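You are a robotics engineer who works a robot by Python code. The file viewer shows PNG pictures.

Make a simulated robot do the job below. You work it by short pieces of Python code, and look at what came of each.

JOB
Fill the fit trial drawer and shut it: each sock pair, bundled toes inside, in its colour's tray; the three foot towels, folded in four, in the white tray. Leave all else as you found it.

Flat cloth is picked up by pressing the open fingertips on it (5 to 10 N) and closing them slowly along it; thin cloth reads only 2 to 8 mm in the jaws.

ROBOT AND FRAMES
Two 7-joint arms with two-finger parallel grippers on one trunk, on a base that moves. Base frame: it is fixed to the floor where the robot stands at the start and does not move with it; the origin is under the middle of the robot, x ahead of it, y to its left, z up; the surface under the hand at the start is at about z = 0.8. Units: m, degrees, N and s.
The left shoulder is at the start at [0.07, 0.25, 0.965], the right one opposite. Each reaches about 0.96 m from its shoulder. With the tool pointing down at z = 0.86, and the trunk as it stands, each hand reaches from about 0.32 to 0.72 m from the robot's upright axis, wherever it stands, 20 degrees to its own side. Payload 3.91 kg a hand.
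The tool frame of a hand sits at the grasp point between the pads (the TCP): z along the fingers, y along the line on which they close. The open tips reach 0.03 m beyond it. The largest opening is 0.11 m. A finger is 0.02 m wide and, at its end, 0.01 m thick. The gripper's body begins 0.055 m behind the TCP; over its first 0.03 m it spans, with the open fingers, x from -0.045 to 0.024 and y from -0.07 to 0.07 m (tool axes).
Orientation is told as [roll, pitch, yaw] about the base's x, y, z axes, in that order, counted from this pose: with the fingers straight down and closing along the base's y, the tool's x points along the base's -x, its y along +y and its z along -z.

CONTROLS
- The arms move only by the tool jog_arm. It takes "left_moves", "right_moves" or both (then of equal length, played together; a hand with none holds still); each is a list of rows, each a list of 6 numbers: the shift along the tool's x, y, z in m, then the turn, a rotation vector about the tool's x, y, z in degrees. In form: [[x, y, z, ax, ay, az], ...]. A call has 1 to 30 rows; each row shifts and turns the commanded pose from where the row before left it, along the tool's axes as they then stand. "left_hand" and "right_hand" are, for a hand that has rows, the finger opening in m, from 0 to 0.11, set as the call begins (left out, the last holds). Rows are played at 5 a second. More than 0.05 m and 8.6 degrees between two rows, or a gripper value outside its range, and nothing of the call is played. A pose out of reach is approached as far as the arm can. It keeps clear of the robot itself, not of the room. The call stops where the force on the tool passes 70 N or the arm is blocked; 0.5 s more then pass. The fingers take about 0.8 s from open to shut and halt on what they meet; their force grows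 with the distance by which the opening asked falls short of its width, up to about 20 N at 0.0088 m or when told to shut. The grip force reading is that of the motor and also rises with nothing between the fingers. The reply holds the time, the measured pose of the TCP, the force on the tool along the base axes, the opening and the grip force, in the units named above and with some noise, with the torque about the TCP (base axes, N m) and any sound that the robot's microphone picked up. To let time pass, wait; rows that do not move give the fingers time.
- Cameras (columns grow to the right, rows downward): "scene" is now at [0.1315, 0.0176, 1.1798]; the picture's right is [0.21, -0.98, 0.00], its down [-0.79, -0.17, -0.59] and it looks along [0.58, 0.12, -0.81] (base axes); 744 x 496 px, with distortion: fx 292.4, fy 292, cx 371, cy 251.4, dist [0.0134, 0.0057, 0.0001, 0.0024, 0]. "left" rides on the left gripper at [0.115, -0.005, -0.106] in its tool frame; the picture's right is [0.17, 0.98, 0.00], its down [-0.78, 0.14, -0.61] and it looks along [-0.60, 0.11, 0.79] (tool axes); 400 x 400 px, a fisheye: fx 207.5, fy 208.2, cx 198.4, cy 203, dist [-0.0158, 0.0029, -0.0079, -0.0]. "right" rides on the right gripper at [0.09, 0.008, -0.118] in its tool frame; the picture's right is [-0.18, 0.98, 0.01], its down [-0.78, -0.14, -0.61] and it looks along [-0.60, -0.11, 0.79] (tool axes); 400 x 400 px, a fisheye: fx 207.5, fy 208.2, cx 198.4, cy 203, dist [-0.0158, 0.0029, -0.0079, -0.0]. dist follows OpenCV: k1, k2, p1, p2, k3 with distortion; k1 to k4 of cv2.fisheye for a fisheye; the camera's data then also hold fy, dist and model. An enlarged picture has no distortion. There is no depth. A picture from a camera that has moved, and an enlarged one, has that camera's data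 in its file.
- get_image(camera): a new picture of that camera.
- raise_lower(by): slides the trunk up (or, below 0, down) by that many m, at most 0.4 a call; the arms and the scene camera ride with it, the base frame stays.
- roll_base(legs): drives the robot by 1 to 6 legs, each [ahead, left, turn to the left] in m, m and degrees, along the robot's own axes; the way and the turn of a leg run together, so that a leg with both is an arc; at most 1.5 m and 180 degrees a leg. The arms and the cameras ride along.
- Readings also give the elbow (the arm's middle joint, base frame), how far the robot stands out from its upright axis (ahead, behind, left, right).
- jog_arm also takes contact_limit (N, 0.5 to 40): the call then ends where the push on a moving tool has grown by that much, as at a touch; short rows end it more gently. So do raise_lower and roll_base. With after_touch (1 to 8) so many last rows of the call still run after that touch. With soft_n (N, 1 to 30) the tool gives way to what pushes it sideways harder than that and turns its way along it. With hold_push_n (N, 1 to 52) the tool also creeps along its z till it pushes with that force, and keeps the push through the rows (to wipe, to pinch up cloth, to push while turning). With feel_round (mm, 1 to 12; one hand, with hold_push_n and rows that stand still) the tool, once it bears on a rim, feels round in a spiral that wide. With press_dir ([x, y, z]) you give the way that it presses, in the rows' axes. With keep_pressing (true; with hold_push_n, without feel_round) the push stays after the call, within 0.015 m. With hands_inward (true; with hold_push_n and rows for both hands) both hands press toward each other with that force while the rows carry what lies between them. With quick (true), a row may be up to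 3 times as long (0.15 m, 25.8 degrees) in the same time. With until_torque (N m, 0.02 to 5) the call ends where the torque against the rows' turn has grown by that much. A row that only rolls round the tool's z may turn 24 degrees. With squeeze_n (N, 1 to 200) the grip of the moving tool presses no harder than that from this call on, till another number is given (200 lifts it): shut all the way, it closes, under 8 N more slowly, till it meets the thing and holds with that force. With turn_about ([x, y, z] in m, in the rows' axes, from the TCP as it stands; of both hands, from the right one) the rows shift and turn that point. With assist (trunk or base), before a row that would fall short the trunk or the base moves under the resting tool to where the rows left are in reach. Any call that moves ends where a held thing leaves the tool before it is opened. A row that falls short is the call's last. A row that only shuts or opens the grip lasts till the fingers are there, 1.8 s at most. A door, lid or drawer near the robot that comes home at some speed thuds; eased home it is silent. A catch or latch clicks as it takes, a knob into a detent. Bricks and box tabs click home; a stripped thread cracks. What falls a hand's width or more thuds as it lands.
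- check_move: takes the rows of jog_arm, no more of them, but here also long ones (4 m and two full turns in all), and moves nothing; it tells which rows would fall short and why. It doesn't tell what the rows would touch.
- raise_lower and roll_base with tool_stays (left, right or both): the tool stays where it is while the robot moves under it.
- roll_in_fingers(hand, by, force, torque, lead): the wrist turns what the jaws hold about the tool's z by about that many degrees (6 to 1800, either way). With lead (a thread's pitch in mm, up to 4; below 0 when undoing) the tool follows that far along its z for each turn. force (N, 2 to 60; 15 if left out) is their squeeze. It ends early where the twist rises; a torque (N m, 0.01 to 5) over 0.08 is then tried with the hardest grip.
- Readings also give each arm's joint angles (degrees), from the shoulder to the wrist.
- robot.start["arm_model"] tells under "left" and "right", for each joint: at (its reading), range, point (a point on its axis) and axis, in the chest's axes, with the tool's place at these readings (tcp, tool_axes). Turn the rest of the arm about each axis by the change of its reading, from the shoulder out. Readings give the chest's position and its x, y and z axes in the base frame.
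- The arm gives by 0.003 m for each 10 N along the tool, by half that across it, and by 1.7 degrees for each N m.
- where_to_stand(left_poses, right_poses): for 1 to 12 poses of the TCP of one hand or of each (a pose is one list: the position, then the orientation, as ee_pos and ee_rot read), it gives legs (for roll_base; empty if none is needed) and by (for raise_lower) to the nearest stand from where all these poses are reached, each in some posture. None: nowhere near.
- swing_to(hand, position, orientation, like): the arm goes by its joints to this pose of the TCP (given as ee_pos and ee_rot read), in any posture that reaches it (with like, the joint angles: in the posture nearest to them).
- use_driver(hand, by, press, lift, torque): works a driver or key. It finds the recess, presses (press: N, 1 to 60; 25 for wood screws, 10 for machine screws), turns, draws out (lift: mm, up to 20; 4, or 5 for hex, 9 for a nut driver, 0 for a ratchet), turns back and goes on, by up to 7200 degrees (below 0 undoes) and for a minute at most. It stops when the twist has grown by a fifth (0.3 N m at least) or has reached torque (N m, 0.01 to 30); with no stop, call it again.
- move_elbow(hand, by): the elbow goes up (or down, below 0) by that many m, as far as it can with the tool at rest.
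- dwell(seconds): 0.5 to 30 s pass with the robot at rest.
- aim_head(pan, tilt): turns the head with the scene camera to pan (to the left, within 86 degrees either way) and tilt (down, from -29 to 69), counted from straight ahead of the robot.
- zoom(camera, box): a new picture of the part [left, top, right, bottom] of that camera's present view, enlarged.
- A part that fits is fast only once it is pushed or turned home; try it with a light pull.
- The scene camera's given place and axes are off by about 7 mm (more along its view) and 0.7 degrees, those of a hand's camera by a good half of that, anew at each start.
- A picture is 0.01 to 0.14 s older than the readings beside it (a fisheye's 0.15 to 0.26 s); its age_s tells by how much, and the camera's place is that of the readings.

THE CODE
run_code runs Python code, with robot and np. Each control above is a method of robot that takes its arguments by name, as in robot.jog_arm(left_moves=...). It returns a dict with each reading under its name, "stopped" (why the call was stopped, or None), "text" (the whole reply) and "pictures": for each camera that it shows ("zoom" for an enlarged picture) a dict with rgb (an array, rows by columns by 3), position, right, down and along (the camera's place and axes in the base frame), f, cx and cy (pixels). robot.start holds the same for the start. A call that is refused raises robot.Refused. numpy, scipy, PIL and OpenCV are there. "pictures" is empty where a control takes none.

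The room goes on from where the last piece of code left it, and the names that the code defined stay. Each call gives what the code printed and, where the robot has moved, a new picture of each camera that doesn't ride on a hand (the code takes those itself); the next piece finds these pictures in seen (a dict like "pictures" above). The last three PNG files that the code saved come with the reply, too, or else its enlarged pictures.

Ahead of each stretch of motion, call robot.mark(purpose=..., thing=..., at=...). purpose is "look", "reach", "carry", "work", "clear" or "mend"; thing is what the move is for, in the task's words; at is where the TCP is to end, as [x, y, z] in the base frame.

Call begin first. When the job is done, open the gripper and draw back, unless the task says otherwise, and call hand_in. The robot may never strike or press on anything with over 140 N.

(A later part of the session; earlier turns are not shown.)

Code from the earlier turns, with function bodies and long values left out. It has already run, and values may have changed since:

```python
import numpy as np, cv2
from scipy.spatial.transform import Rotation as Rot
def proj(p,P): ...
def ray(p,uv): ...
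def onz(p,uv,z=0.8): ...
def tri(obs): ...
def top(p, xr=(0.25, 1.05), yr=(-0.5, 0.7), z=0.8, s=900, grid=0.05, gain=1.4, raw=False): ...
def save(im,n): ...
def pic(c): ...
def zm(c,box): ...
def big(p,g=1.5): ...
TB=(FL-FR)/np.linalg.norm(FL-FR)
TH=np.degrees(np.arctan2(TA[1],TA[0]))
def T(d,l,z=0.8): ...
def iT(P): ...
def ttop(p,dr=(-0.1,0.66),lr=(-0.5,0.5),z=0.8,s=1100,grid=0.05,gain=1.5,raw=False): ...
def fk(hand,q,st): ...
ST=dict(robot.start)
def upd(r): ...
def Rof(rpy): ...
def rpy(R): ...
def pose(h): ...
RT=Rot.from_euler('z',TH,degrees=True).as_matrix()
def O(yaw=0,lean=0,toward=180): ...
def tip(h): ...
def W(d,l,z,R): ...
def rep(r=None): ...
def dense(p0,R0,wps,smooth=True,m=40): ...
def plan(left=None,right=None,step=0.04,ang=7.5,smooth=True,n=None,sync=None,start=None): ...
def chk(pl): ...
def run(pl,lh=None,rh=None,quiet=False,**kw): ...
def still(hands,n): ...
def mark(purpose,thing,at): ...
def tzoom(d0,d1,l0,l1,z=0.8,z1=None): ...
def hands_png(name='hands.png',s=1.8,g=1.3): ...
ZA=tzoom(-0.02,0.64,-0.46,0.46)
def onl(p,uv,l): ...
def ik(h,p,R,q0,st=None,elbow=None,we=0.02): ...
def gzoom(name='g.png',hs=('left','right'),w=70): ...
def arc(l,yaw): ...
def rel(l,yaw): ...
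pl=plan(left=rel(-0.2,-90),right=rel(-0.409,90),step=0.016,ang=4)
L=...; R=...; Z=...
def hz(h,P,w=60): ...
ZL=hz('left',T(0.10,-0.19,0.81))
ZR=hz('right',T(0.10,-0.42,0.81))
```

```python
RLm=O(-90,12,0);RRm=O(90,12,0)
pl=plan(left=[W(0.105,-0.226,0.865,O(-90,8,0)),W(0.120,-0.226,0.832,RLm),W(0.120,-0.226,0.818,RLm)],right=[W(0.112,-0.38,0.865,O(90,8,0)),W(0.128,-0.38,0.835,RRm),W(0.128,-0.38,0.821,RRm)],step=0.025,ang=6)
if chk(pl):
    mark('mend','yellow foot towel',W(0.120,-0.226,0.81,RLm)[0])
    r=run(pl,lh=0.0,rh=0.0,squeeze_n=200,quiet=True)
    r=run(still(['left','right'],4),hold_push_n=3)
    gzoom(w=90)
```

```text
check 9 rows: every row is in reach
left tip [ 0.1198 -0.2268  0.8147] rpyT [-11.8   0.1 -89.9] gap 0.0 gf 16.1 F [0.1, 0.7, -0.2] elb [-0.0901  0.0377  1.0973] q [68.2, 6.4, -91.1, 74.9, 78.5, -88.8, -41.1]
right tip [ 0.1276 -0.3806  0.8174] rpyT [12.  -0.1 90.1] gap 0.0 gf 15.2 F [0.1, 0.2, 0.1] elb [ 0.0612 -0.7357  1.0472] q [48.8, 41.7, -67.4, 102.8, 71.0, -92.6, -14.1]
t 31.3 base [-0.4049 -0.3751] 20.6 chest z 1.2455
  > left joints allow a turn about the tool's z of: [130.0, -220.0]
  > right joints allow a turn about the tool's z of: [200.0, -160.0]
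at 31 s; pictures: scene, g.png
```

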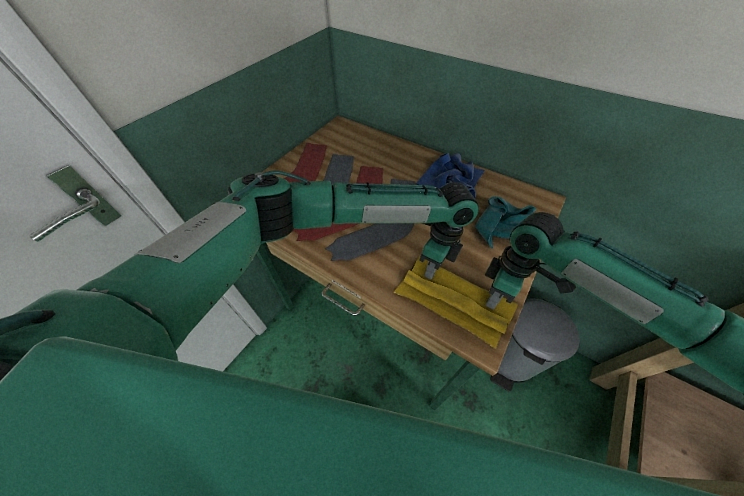

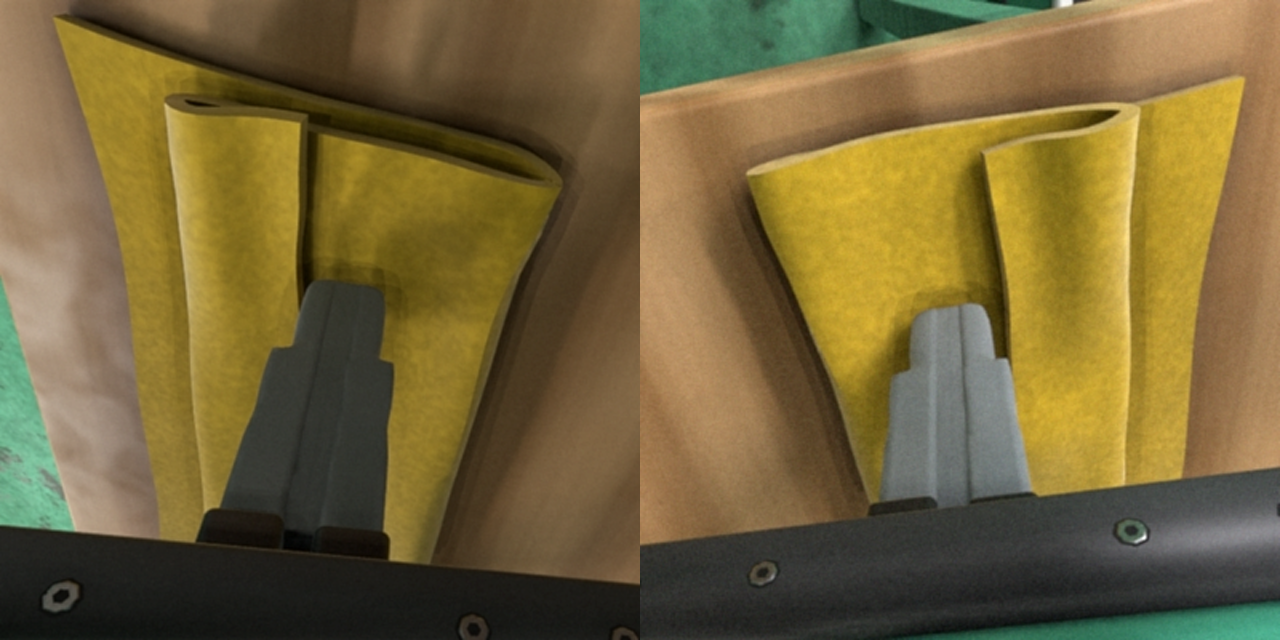

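```python
r=run(plan(left=[W(0.120,-0.226,0.810,RLm)],right=[W(0.128,-0.38,0.813,RRm)]) ,quiet=True)
r=run(still(['left','right'],6),hold_push_n=3)
gzoom(w=90)
```

```text
left tip [ 0.1195 -0.2257  0.8071] rpyT [-12.2  -0.2 -89.9] gap 0.0 gf 15.8 F [0.8, 0.4, 2.7] elb [-0.0915  0.0361  1.0921] q [67.5, 6.3, -91.2, 73.9, 78.4, -88.4, -42.0]
right tip [ 0.1275 -0.3798  0.8107] rpyT [12.  -0.1 89.6] gap 0.0 gf 16.3 F [0.6, 0.4, 2.2] elb [ 0.0598 -0.7352  1.0441] q [48.3, 41.4, -67.5, 102.1, 70.5, -91.9, -14.1]
t 33.3 base [-0.4049 -0.3751] 20.6 chest z 1.2456
  > left joints allow a turn about the tool's z of: [130.0, -220.0]
  > right joints allow a turn about the tool's z of: [200.0, -160.0]
at 33 s; pictures: scene, g.png
```

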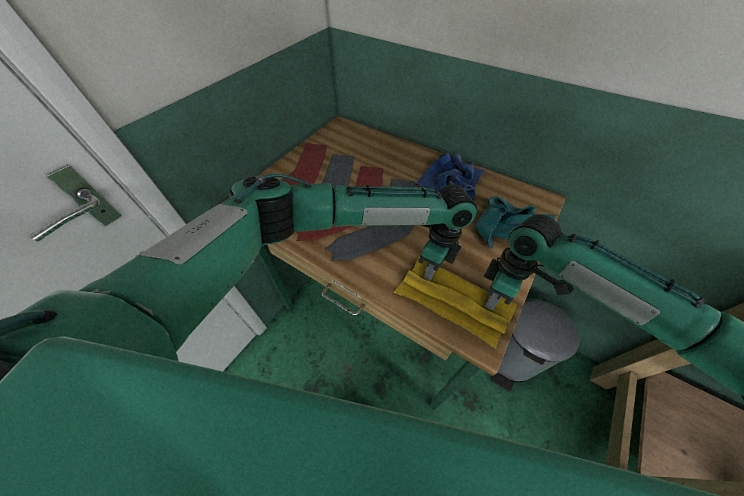

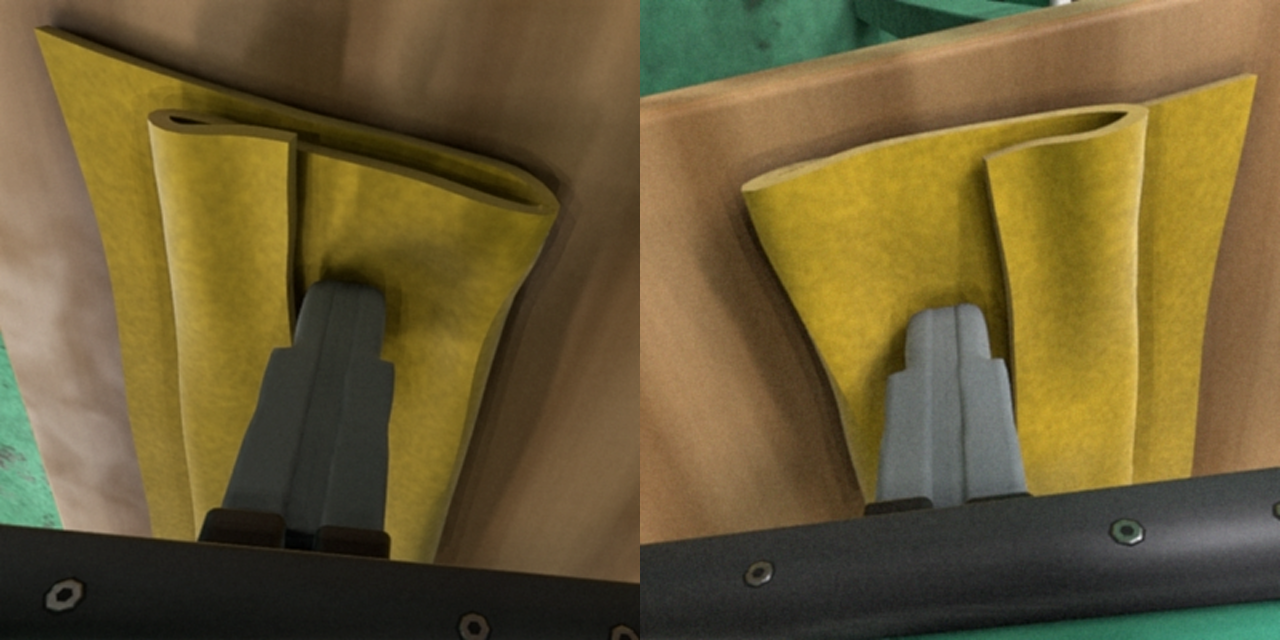

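```python
st=[0.010,0.014,0.013,0.006]
pl={'left_moves':[[0,-s,0,0,0,0] for s in st],'right_moves':[[0,s,0,0,0,0] for s in st]}
r=run(pl,lh=0.086,rh=0.086)
gzoom(w=110)
Z=tzoom(0,0.25,-0.47,-0.13);save(big(Z,1.4),'a.png')
```

```text
left tip [ 0.0784 -0.2249  0.8163] rpyT [-11.7  -0.1 -90. ] gap 0.0861 gf 0.0 F [1.2, 0.1, 2.7] elb [-0.1064  0.0636  1.0899] q [66.9, 10.8, -91.3, 84.5, 77.2, -89.1, -35.9]
right tip [ 0.0853 -0.3791  0.819 ] rpyT [11.7 -0.2 89.7] gap 0.0861 gf 0.0 F [1.1, -0.3, 3.1] elb [ 0.0531 -0.7432  1.04  ] q [46.5, 42.4, -67.9, 109.5, 69.3, -92.7, -8.2]
t 34.6 base [-0.4048 -0.3751] 20.6 chest z 1.2453
  > left joints allow a turn about the tool's z of: [130.0, -220.0]
  > right joints allow a turn about the tool's z of: [190.0, -160.0]
at 35 s; pictures: scene, g.png, a.png
```

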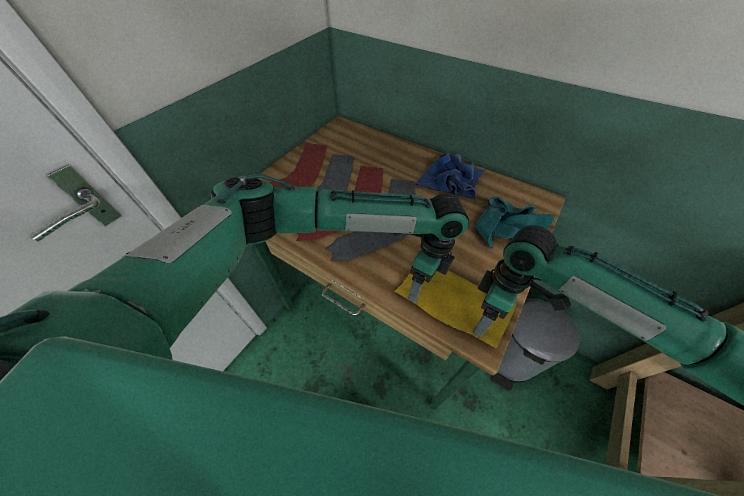

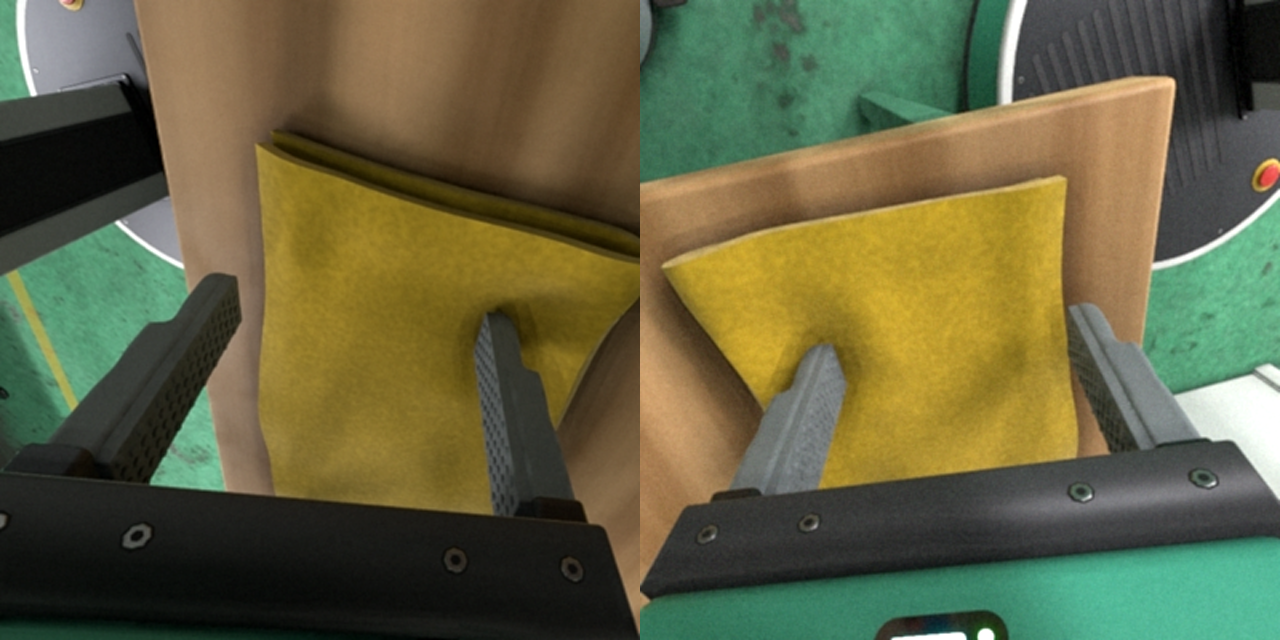

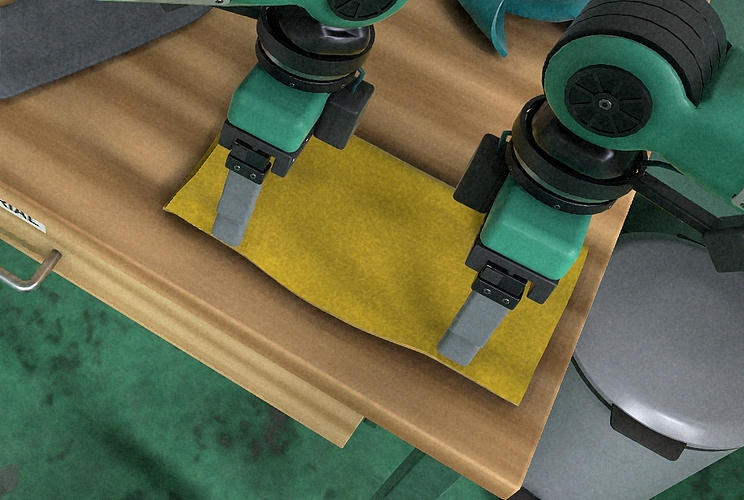

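```python
def base_T():
    b=ST['robot x, y, heading'];q=iT([b[0],b[1],0]);return q[0],q[1],b[2]-TH
def leg_to(d,l,hd):
    d0,l0,h0=base_T();th=np.radians(hd-h0);a=np.radians(h0)+th/2
    v=np.array([[np.cos(a),np.sin(a)],[-np.sin(a),np.cos(a)]])@np.array([d-d0,l-l0])
    if abs(th)>1e-6: v=v*(th/2)/np.sin(th/2)
    return [float(v[0]),float(v[1]),float(hd-h0)]
def pre(w,stand):
    """pose now that becomes w once the base is at stand"""
    d0,l0,h0=base_T();Rz=Rot.from_euler('z',h0-stand[2],degrees=True).as_matrix()
    return (Rz@(w[0]-T(stand[0],stand[1],0))+T(d0,l0,0),Rz@w[1])
def st_at(stand,dz=0):
    d0,l0,h0=base_T();Rz=Rot.from_euler('z',stand[2]-h0,degrees=True).as_matrix()
    s=dict(ST);s['chest position']=Rz@(np.array(ST['chest position'])-T(d0,l0,0))+T(stand[0],stand[1],dz)
    s['chest axes']=(Rz@np.array(ST['chest axes']).T).T;return s
def worst(h,w,s):
    pts,_,_=fk(h,ST[h+'_joint angles'],s);sh=pts[1];wr=w[0]-0.19*w[1][:,2]
    D=np.linalg.norm(wr-sh);a=(0.4005**2-0.3705**2+D*D)/(2*D);rr=np.sqrt(max(0.4005**2-a*a,0));u=(wr-sh)/D
    n=np.r_[TB,0];n=n-(n@u)*u;n/=np.linalg.norm(n)
    return round(D,3),iT(sh+a*u+rr*n)
SA=(-0.27,-0.195,65)
s=st_at(SA)
for nm,l,ln in(('s2',0.255,0),('s4',0.005,0),('over',-0.1,0),('s1',0.38,10),('s3',0.13,10)):
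    for z in(0.805,0.94):
        print(nm,z,'L',worst('left',W(0.095,l,z,O(62,ln,270)),s),'R',worst('right',W(0.385,l-0.008,z,O(113,ln,270)),s)[0])
print(leg_to(*SA))
wl=pre(W(0.095,0.245,0.93,O(62)),SA);wr=pre(W(0.385,0.237,0.93,O(113)),SA)
print(iT(wl[0]),iT(wr[0]))
pl=plan(left=[W(0.078,-0.225,0.86,O(-88,10,0)),wl],right=[W(0.087,-0.38,0.86,O(90,10,0)),wr],sync=False);chk(pl)
save(ttop(ZA,z=0.804,dr=(0.0,0.48),lr=(-0.14,0.46),s=1900,grid=0.02,gain=1.9),'a.png')
```

```text
s2 0.805 L (np.float64(0.666), array([-0.2474,  0.2971,  1.1601])) R 0.664
s2 0.94 L (np.float64(0.634), array([-0.2658,  0.3182,  1.2155])) R 0.633
s4 0.805 L (np.float64(0.603), array([-0.1795,  0.229 ,  1.1333])) R 0.511
s4 0.94 L (np.float64(0.568), array([-0.1799,  0.2497,  1.2023])) R 0.469
over 0.805 L (np.float64(0.607), array([-0.1413,  0.1697,  1.1183])) R 0.472
over 0.94 L (np.float64(0.572), array([-0.1331,  0.1898,  1.1951])) R 0.426
s1 0.805 L (np.float64(0.708), array([-0.2463,  0.2958,  1.1584])) R 0.731
s1 0.94 L (np.float64(0.677), array([-0.2703,  0.3207,  1.215 ])) R 0.702
s3 0.805 L (np.float64(0.616), array([-0.2099,  0.2632,  1.1438])) R 0.558
s3 0.94 L (np.float64(0.58), array([-0.2175,  0.2844,  1.2066])) R 0.519
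[0.22690997426984422, 0.041574986518574865, 44.39314532646908]
[ 0.1638 -0.316   0.96  ] [ 0.3655 -0.5246  0.96  ]
check 17 rows: every row is in reach
at 35 s; pictures: scene, a.png
```

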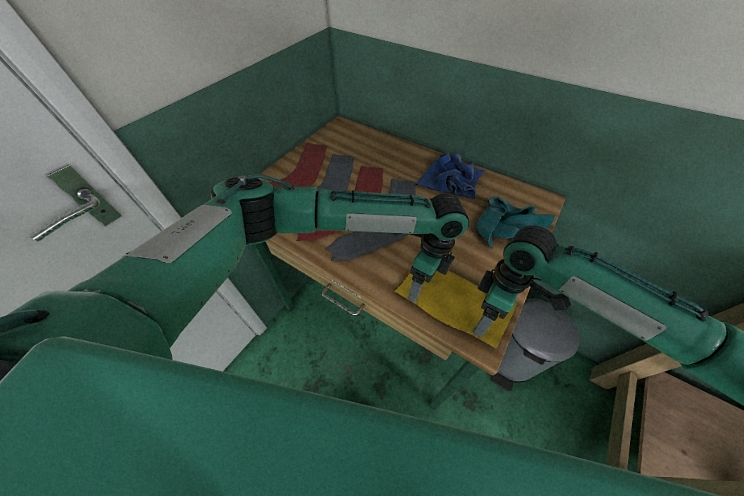

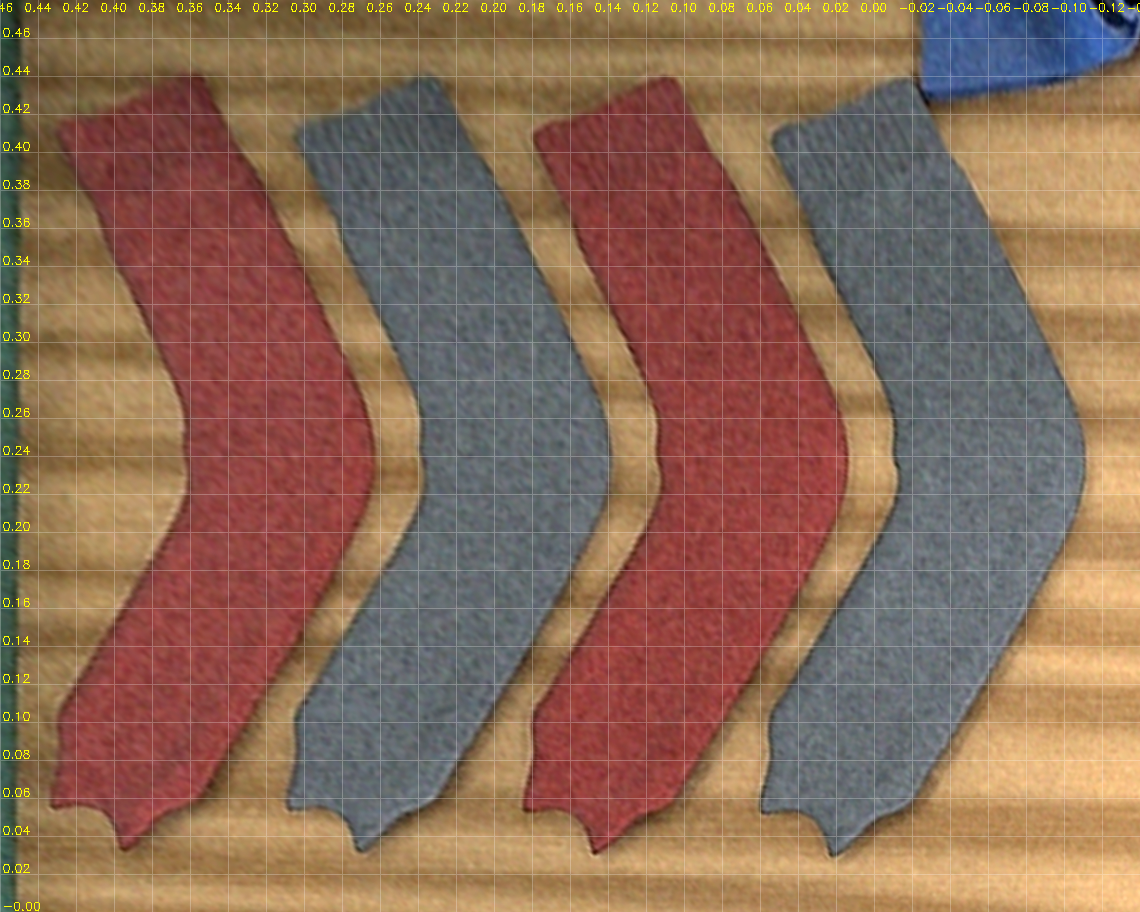

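```python
wl=pre(W(0.078,0.255,0.92,O(62)),SA);wr=pre(W(0.398,0.245,0.92,O(113)),SA)
pl=plan(left=[W(0.078,-0.225,0.86,O(-88,10,0)),wl],right=[W(0.087,-0.38,0.86,O(90,10,0)),W(0.25,-0.47,0.92,O(78)),wr],sync=False)
mark('reach','grey sock',T(0.078,0.255,0.95))
r=run(pl)
Z=tzoom(0,0.25,-0.47,-0.13);save(ttop(Z,dr=(-0.02,0.25),lr=(-0.48,-0.1),z=0.812,s=2200,grid=0.02),'b.png')
if not r['stopped']:
    r=upd(robot.roll_base(legs=[leg_to(*SA)]));rep(r)
    L,R=hands_png()
```

```text
left tip [ 0.1583 -0.2977  0.9183] rpyT [ 0.   0.2 17.4] gap 0.0858 gf 0.1 F [0.2, 0.2, 0.0] elb [-0.0678 -0.0019  1.112 ] q [70.3, 0.0, -80.1, 79.5, 68.6, -95.5, 73.5]
right tip [ 0.3805 -0.5277  0.9185] rpyT [ 0.4  0.3 68.9] gap 0.0858 gf 0.1 F [-0.2, 0.4, -0.1] elb [ 0.088  -0.7586  1.124 ] q [62.8, 47.5, -59.6, 74.0, 70.1, -94.3, -27.3]
t 38.5 base [-0.4049 -0.3751] 20.6 chest z 1.2439
  > left joints allow a turn about the tool's z of: [240.0, -110.0]
  > right joints allow a turn about the tool's z of: [220.0, -140.0]
left tip [0.0735 0.2573 0.9191] rpyT [-0.   0.3 62.3] gap 0.0858 gf 0.1 F [-0.1, 0.1, -0.2] elb [-0.2962  0.3084  1.1121] q [70.3, -0.1, -80.1, 79.5, 68.8, -95.6, 73.4]
right tip [0.3934 0.2516 0.9187] rpyT [  0.4   0.3 113.8] gap 0.0858 gf 0.1 F [0.0, 0.2, -0.3] elb [ 0.3498 -0.1166  1.124 ] q [62.7, 47.6, -59.5, 74.1, 70.0, -94.2, -27.3]
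t 41.0 base [-0.2732 -0.1927] 65.7 chest z 1.2439
at 41 s; pictures: scene, b.png, hands.png
```

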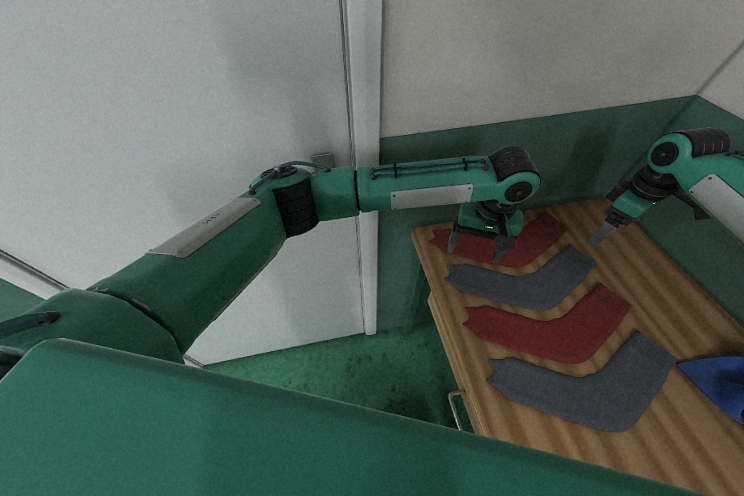

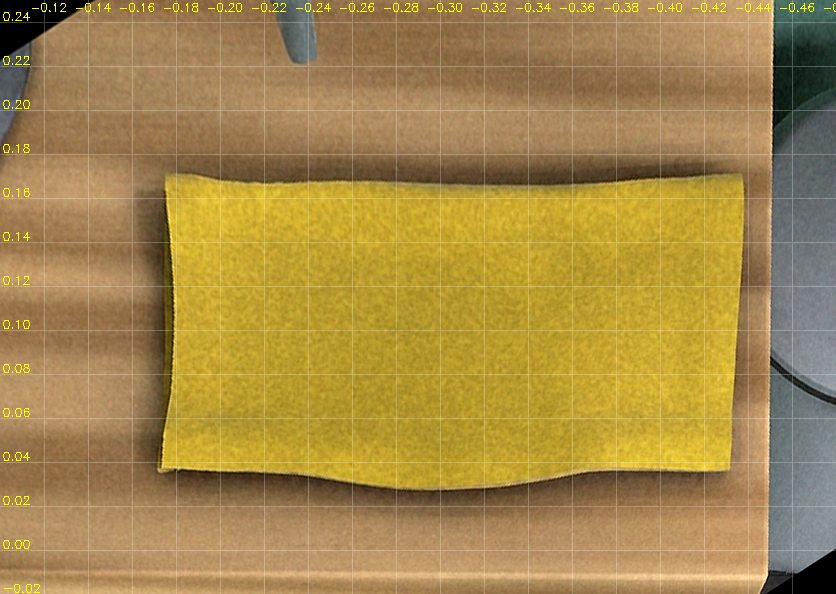

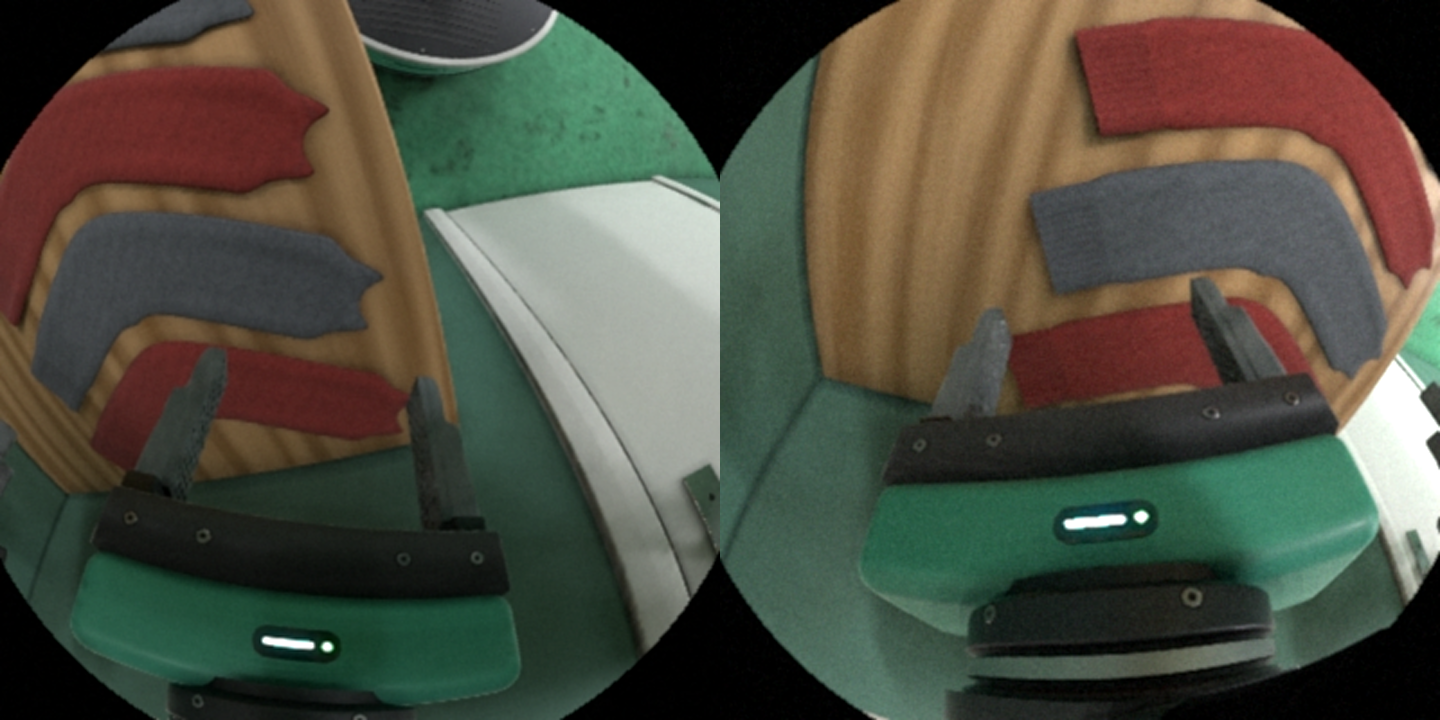

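```python
save(np.vstack([ttop(R,dr=(0.28,0.48),lr=(0.0,0.48),z=0.803,s=2200,grid=0.02,gain=1.4),ttop(L,dr=(0.0,0.2),lr=(0.0,0.48),z=0.803,s=2200,grid=0.02,gain=1.6)]),'a.png')
S=pic('scene')
ZS=tzoom(0,0.48,-0.14,0.47)
save(ttop(ZS,z=0.804,dr=(0.0,0.48),lr=(-0.14,0.48),s=1700,grid=0.02,gain=1.9),'b.png')
print(iT(onz(S,[(376,333),(366,334),(400,329),(207,367)],0)))
print(ST['stands out'])
```

```text
[[-0.0929  0.4608  0.    ]
 [-0.1441  0.4665  0.    ]
 [ 0.0329  0.4555  0.    ]
 [-0.9208  0.4706  0.    ]]
[0.74, 0.29, 0.31, 0.62]
at 41 s; pictures: a.png, b.png
```

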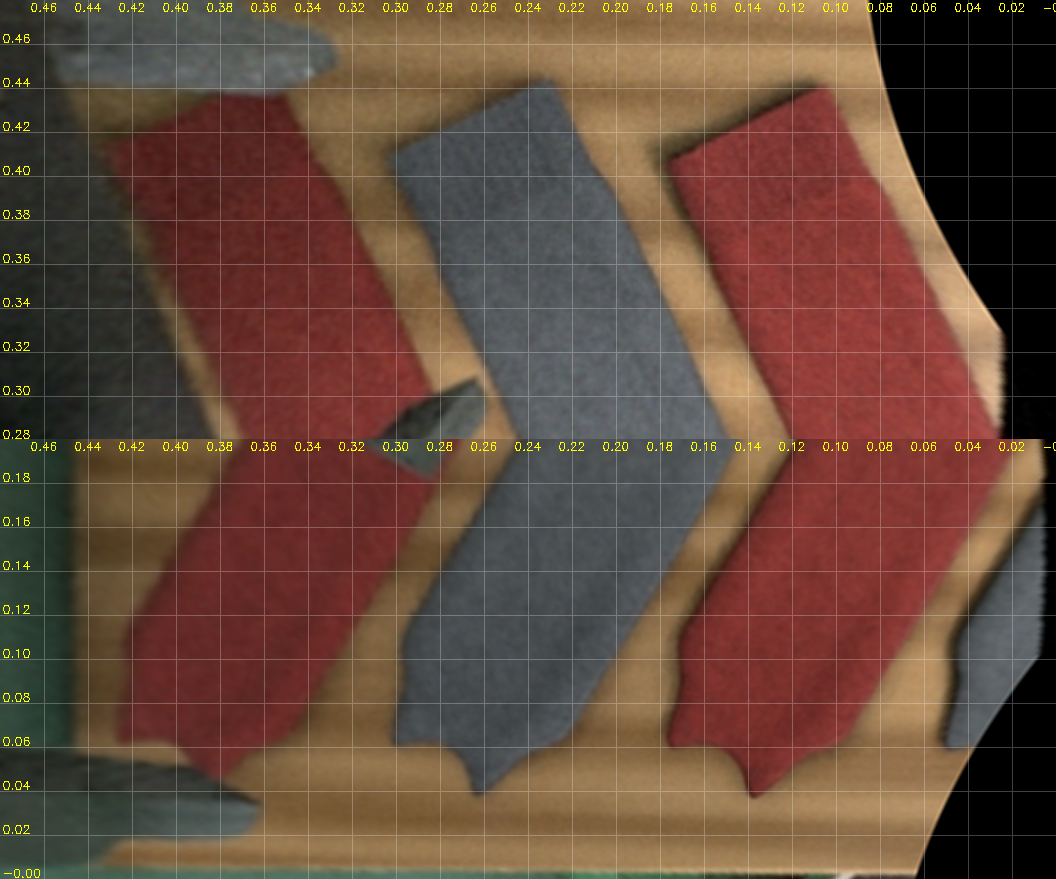

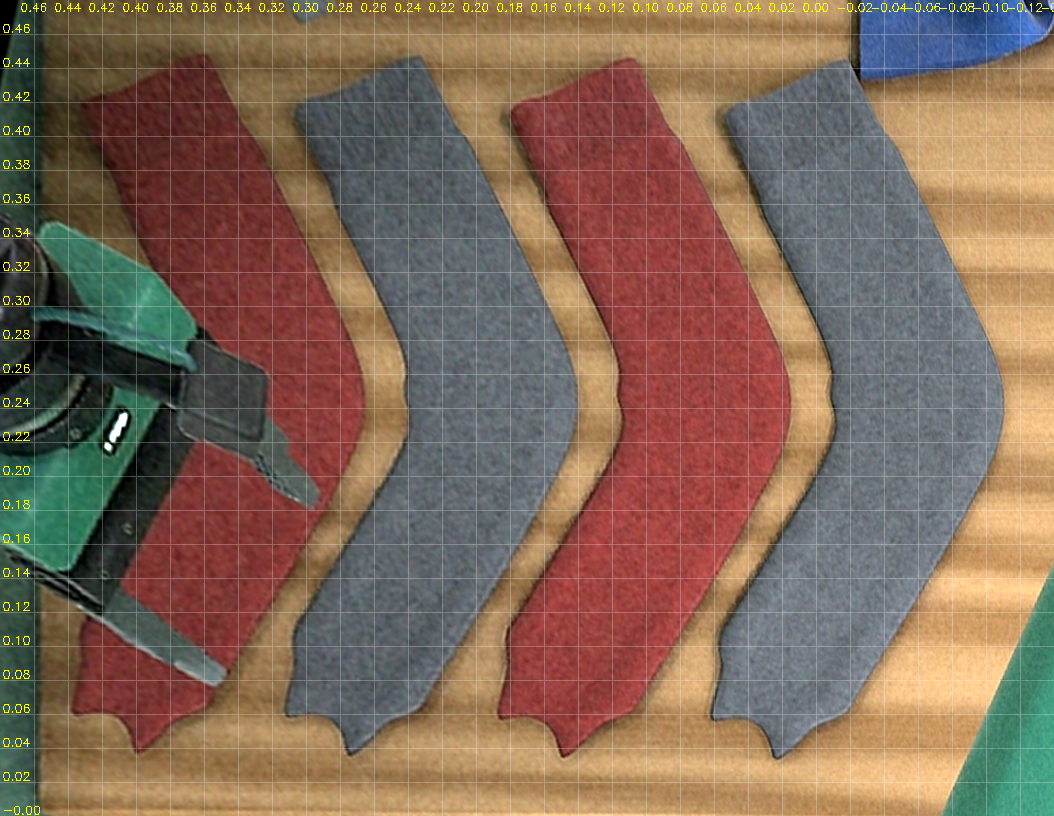

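```python
def yrows(h,dirT,total,n):
    """n rows along the tool's y, toward table direction dirT"""
    p,R=pose(h);v=RT@np.array([dirT[0],dirT[1],0.]);sg=np.sign(R[:,1]@v)
    return [[0,float(sg*total/n),0,0,0,0] for _ in range(n)]
RLs=O(62);RRs=O(113.6)
mark('reach','grey sock',T(0.086,0.256,0.833))
r=run(plan(left=[W(0.086,0.256,0.83,RLs),W(0.086,0.256,0.804,RLs)],right=[W(0.398,0.253,0.833,RRs),W(0.398,0.253,0.8075,RRs)],step=0.025),lh=0.04,rh=0.04,quiet=True)
r=run(still(['left','right'],6),hold_push_n=6)
gzoom('g0.png')
pl={'left_moves':yrows('left',(1,0),0.015,8),'right_moves':yrows('right',(-1,0),0.015,8)}
r=run(pl,lh=0.0,rh=0.0,hold_push_n=6,squeeze_n=7.5)
gzoom()
save(big(tzoom(0,0.48,-0.14,0.47),1.6),'a.png')
```

```text
left tip [0.0863 0.2571 0.802 ] rpyT [-0.4  0.  62.3] gap 0.0403 gf 0.1 F [-0.5, 1.2, 6.9] elb [-0.2849  0.2783  1.063 ] q [62.6, -3.2, -85.7, 68.6, 62.4, -84.9, 68.6]
right tip [0.3983 0.2546 0.8059] rpyT [ 0.000e+00 -1.000e-01  1.138e+02] gap 0.0403 gf 0.0 F [-1.0, -0.4, 6.6] elb [ 0.3284 -0.1087  1.0811] q [55.4, 43.2, -60.7, 64.9, 66.1, -82.9, -31.5]
t 44.6 base [-0.2732 -0.1927] 65.6 chest z 1.2448
  > left joints allow a turn about the tool's z of: [240.0, -120.0]
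  > right joints allow a turn about the tool's z of: [210.0, -140.0]
left tip [0.0997 0.2496 0.802 ] rpyT [-0.3  0.  62. ] gap 0.0035 gf 18.7 F [1.9, 0.0, 6.0] elb [-0.2721  0.2704  1.0637] q [62.6, -5.4, -85.6, 66.4, 62.2, -84.9, 68.2]
right tip [0.3837 0.249  0.8058] rpyT [-2.000e-01 -1.000e-01  1.135e+02] gap 0.0049 gf 3.1 F [0.6, 0.4, 5.6] elb [ 0.3308 -0.1173  1.078 ] q [54.2, 44.3, -60.6, 69.0, 65.6, -83.3, -28.3]
t 47.2 base [-0.2732 -0.1927] 65.6 chest z 1.2447
  > left joints allow a turn about the tool's z of: [240.0, -120.0]
  > right joints allow a turn about the tool's z of: [260.0, -140.0]
at 48 s; pictures: scene, g0.png, g.png, a.png
```

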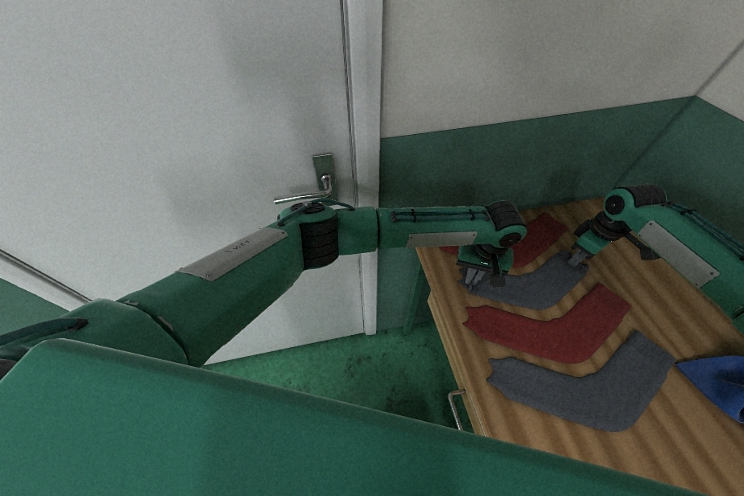

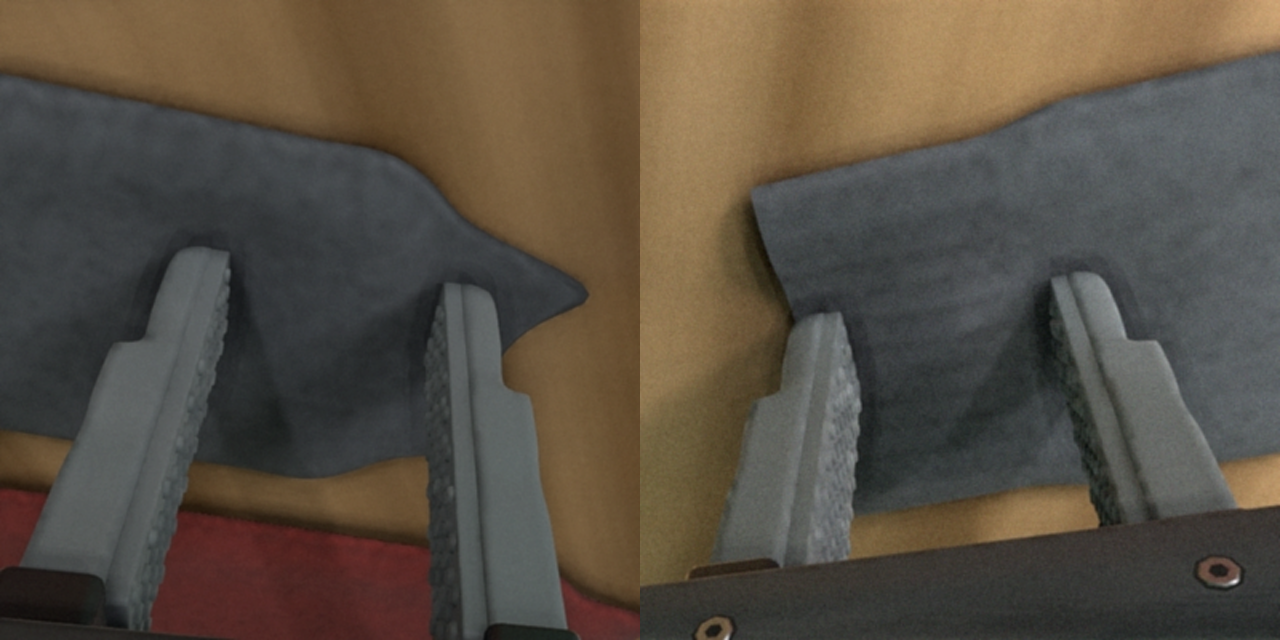

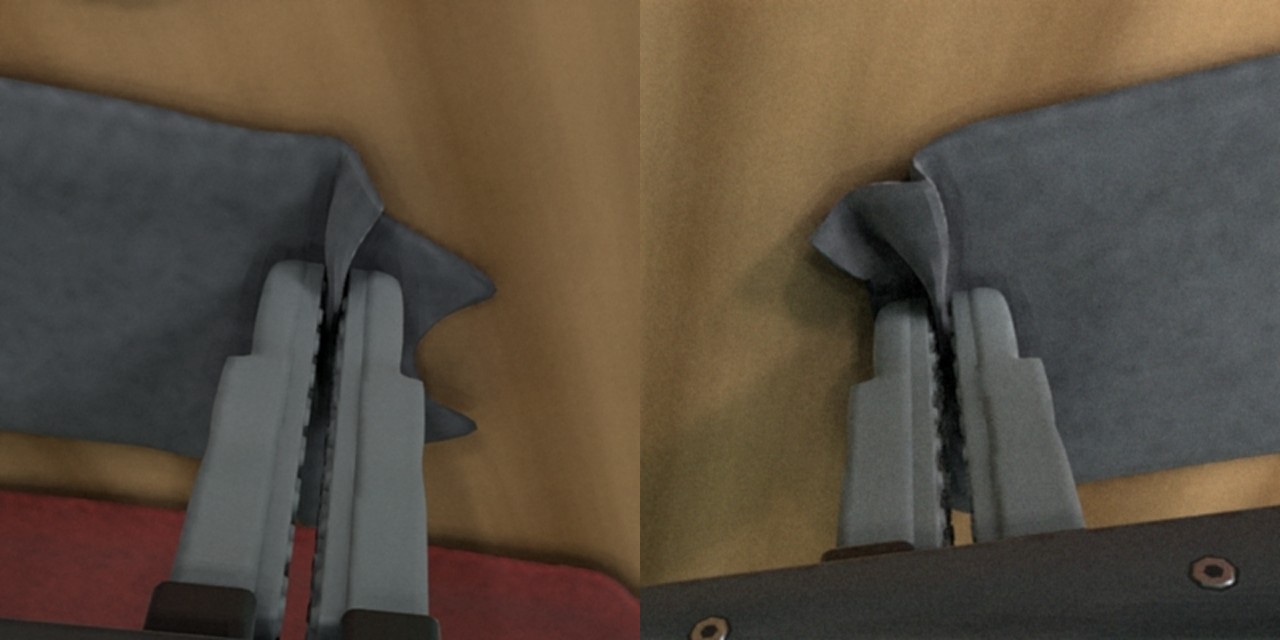

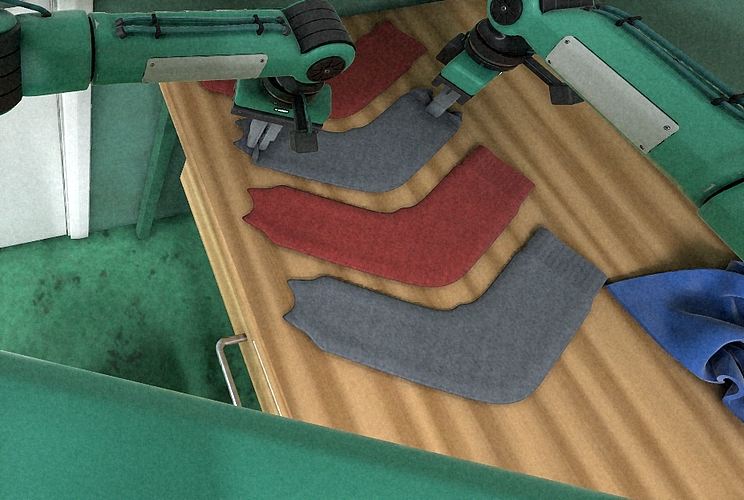

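```python
gL=iT(tip('left'));gR=iT(tip('right'))
def both(path,gL,gR,RLs,RRs):
    return dict(left=[W(gL[0],gL[1]+dl,gL[2]+dz,RLs) for dl,dz in path],right=[W(gR[0],gR[1]+dl,gR[2]+dz,RRs) for dl,dz in path])
pl=plan(**both([(-0.01,0.05),(-0.05,0.125),(-0.15,0.15),(-0.32,0.14)],gL,gR,RLs,RRs),step=0.03)
if chk(pl):
    mark('carry','grey sock',T(gL[0],gL[1]-0.249,0.835))
    r=run(pl,lh=0.0,rh=0.0,squeeze_n=16)
    L,R=hands_png()
    save(big(tzoom(0,0.48,-0.2,0.2,z1=0.96),1.6),'a.png')
```

```text
check 15 rows: left hand would fall short: row 14, 15 (row 14: joint 2 at its end (1 is at the shoulder); short by 0.018 m and 0.0 degrees; no clear posture reaches the last pose from here; it does with the base -0.1 m ahead and 0.0 to the left; it does with the tool turned by [-11.0, -10.0, 0.0] degrees about the base axes; with assist the robot looks for a place from which the rows are in reach)
at 48 s; pictures: scene
```

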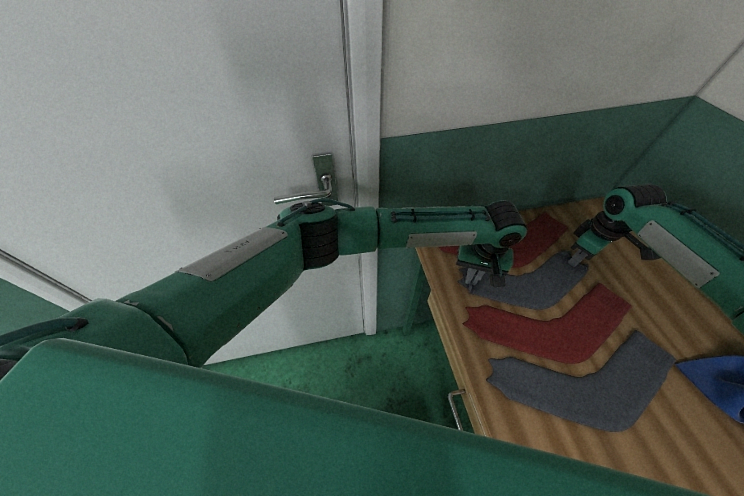

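```python
path=[(-0.01,0.05),(-0.05,0.125),(-0.15,0.15),(-0.315,0.14)]
w=both(path,gL,gR,RLs,RRs)
w['left'][2]=W(gL[0],gL[1]-0.15,gL[2]+0.15,O(62,5,75))
w['left'][3]=W(gL[0],gL[1]-0.315,gL[2]+0.14,O(62,16,75))
w2=both([(-0.30,0.07),(-0.249,0.006)],gL,gR,RLs,RRs)
w2['left'][0]=W(gL[0],gL[1]-0.30,gL[2]+0.07,O(62,12,75))
chk(plan(left=w['left']+w2['left'],right=w['right']+w2['right'],step=0.03))
```

```text
check 20 rows: every row is in reach
at 48 s; pictures: scene
```

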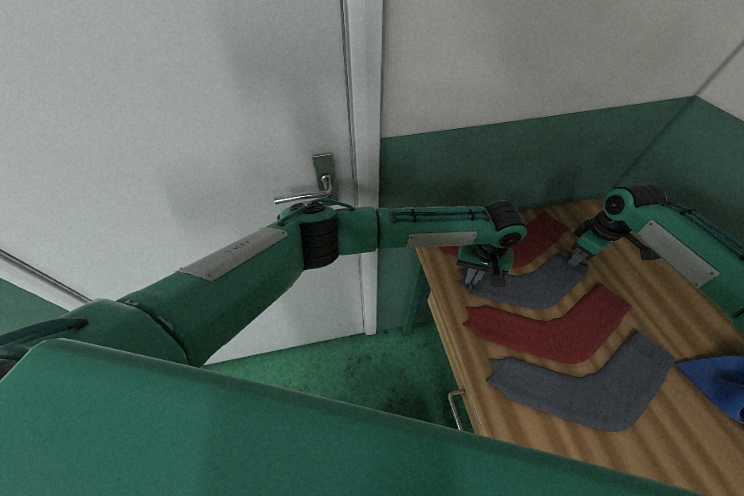

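```python
mark('carry','grey sock',T(gL[0],gL[1]-0.249,0.835))
r=run(plan(**w,step=0.03),lh=0.0,rh=0.0,squeeze_n=16)
L,R=hands_png()
Zh=tzoom(0,0.48,-0.2,0.2,z1=0.96);save(big(Zh,1.6),'a.png')
```

```text
left tip [ 0.1002 -0.0649  0.9387] rpyT [-3.5 15.8 61.7] gap 0.0035 gf 20.1 F [-0.2, 0.4, 0.0] elb [-0.1839  0.2065  1.089 ] q [64.7, -21.4, -85.9, 86.3, 79.9, -94.3, 102.8]
right tip [ 0.3853 -0.0658  0.9433] rpyT [  0.    0.2 113.6] gap 0.0035 gf 20.3 F [-0.5, 0.1, -0.1] elb [ 0.3399 -0.4155  1.2829] q [40.5, 98.6, -58.1, 117.2, 87.7, -71.8, -26.9]
t 51.2 base [-0.2732 -0.1927] 65.6 chest z 1.2437
  > left joints allow a turn about the tool's z of: [270.0, -40.0]
  > right joints allow a turn about the tool's z of: [200.0, -140.0]
at 52 s; pictures: scene, hands.png, a.png
```

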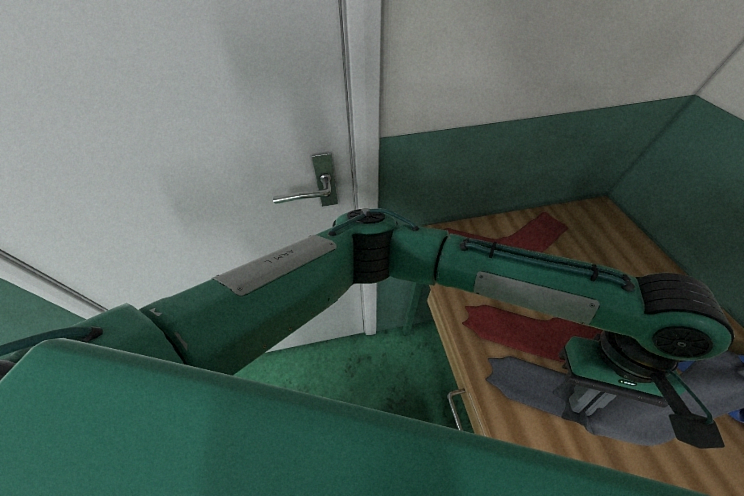

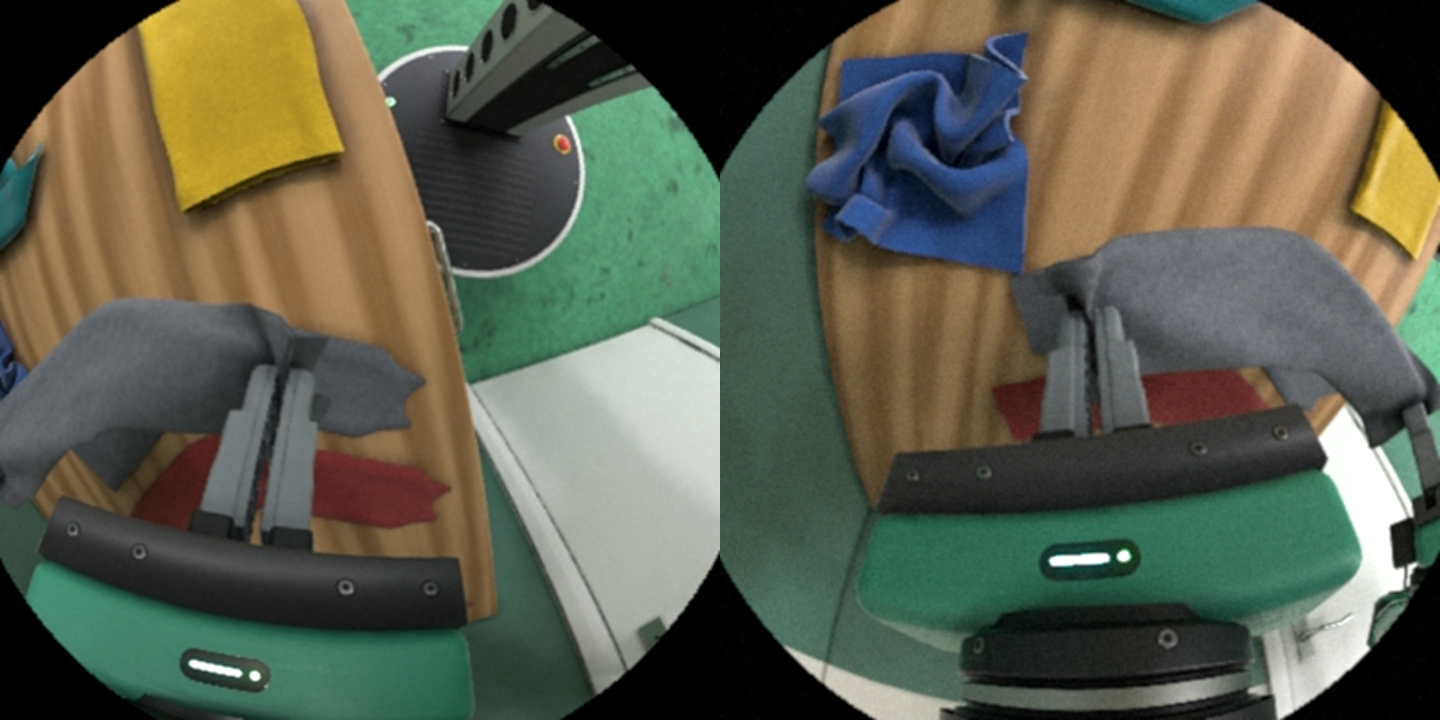

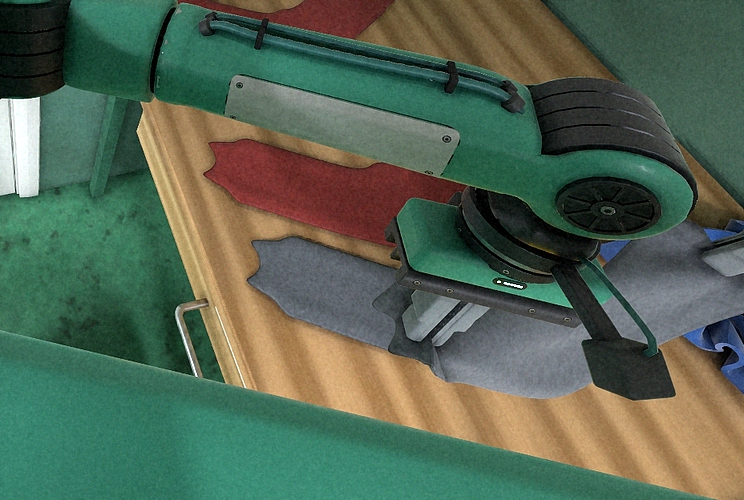

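```python
X,res=tri([(L,(112/1.8,301/1.8)),(R,((1297-720)/1.8,236/1.8)),(Zh,(562,398))]);print(iT(X),res)
```

```text
[ 0.2439 -0.1361  0.8535] [np.float64(0.0077383098678803245), np.float64(0.006605635076592757), np.float64(0.004374334063323825)]
at 52 s; pictures: none, as the robot has not moved
```

```python
path=[(-0.29,0.09),(-0.263,0.052),(-0.251,0.024),(-0.249,0.005)]
w=both(path,gL,gR,RLs,RRs)
for i,ln in((0,11),(1,6),(2,2)): w['left'][i]=W(gL[0],gL[1]+path[i][0],gL[2]+path[i][1],O(62,ln,75))
pl=plan(**w,step=0.018)
if chk(pl):
    r=run(pl)
    gzoom(w=100)
    save(big(tzoom(0,0.48,-0.2,0.2,z1=0.86),1.6),'a.png')
```

```text
check 10 rows: every row is in reach
left tip [9.950e-02 6.000e-04 8.077e-01] rpyT [ 0.   0.  61.8] gap 0.0035 gf 20.4 F [-0.1, 0.0, 0.7] elb [-0.2028  0.2144  1.069 ] q [62.5, -18.1, -100.8, 82.5, 64.1, -85.2, 100.4]
right tip [ 3.829e-01 -2.000e-04  8.108e-01] rpyT [  0.    0.2 113.5] gap 0.0035 gf 20.2 F [-0.7, 0.3, -0.2] elb [ 0.3652 -0.3417  1.1789] q [35.1, 79.9, -61.3, 104.6, 74.2, -67.8, -22.4]
t 54.0 base [-0.2732 -0.1927] 65.6 chest z 1.2445
  > left joints allow a turn about the tool's z of: [270.0, -80.0]
  > right joints allow a turn about the tool's z of: [190.0, -150.0]
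at 54 s; pictures: scene, g.png, a.png
```

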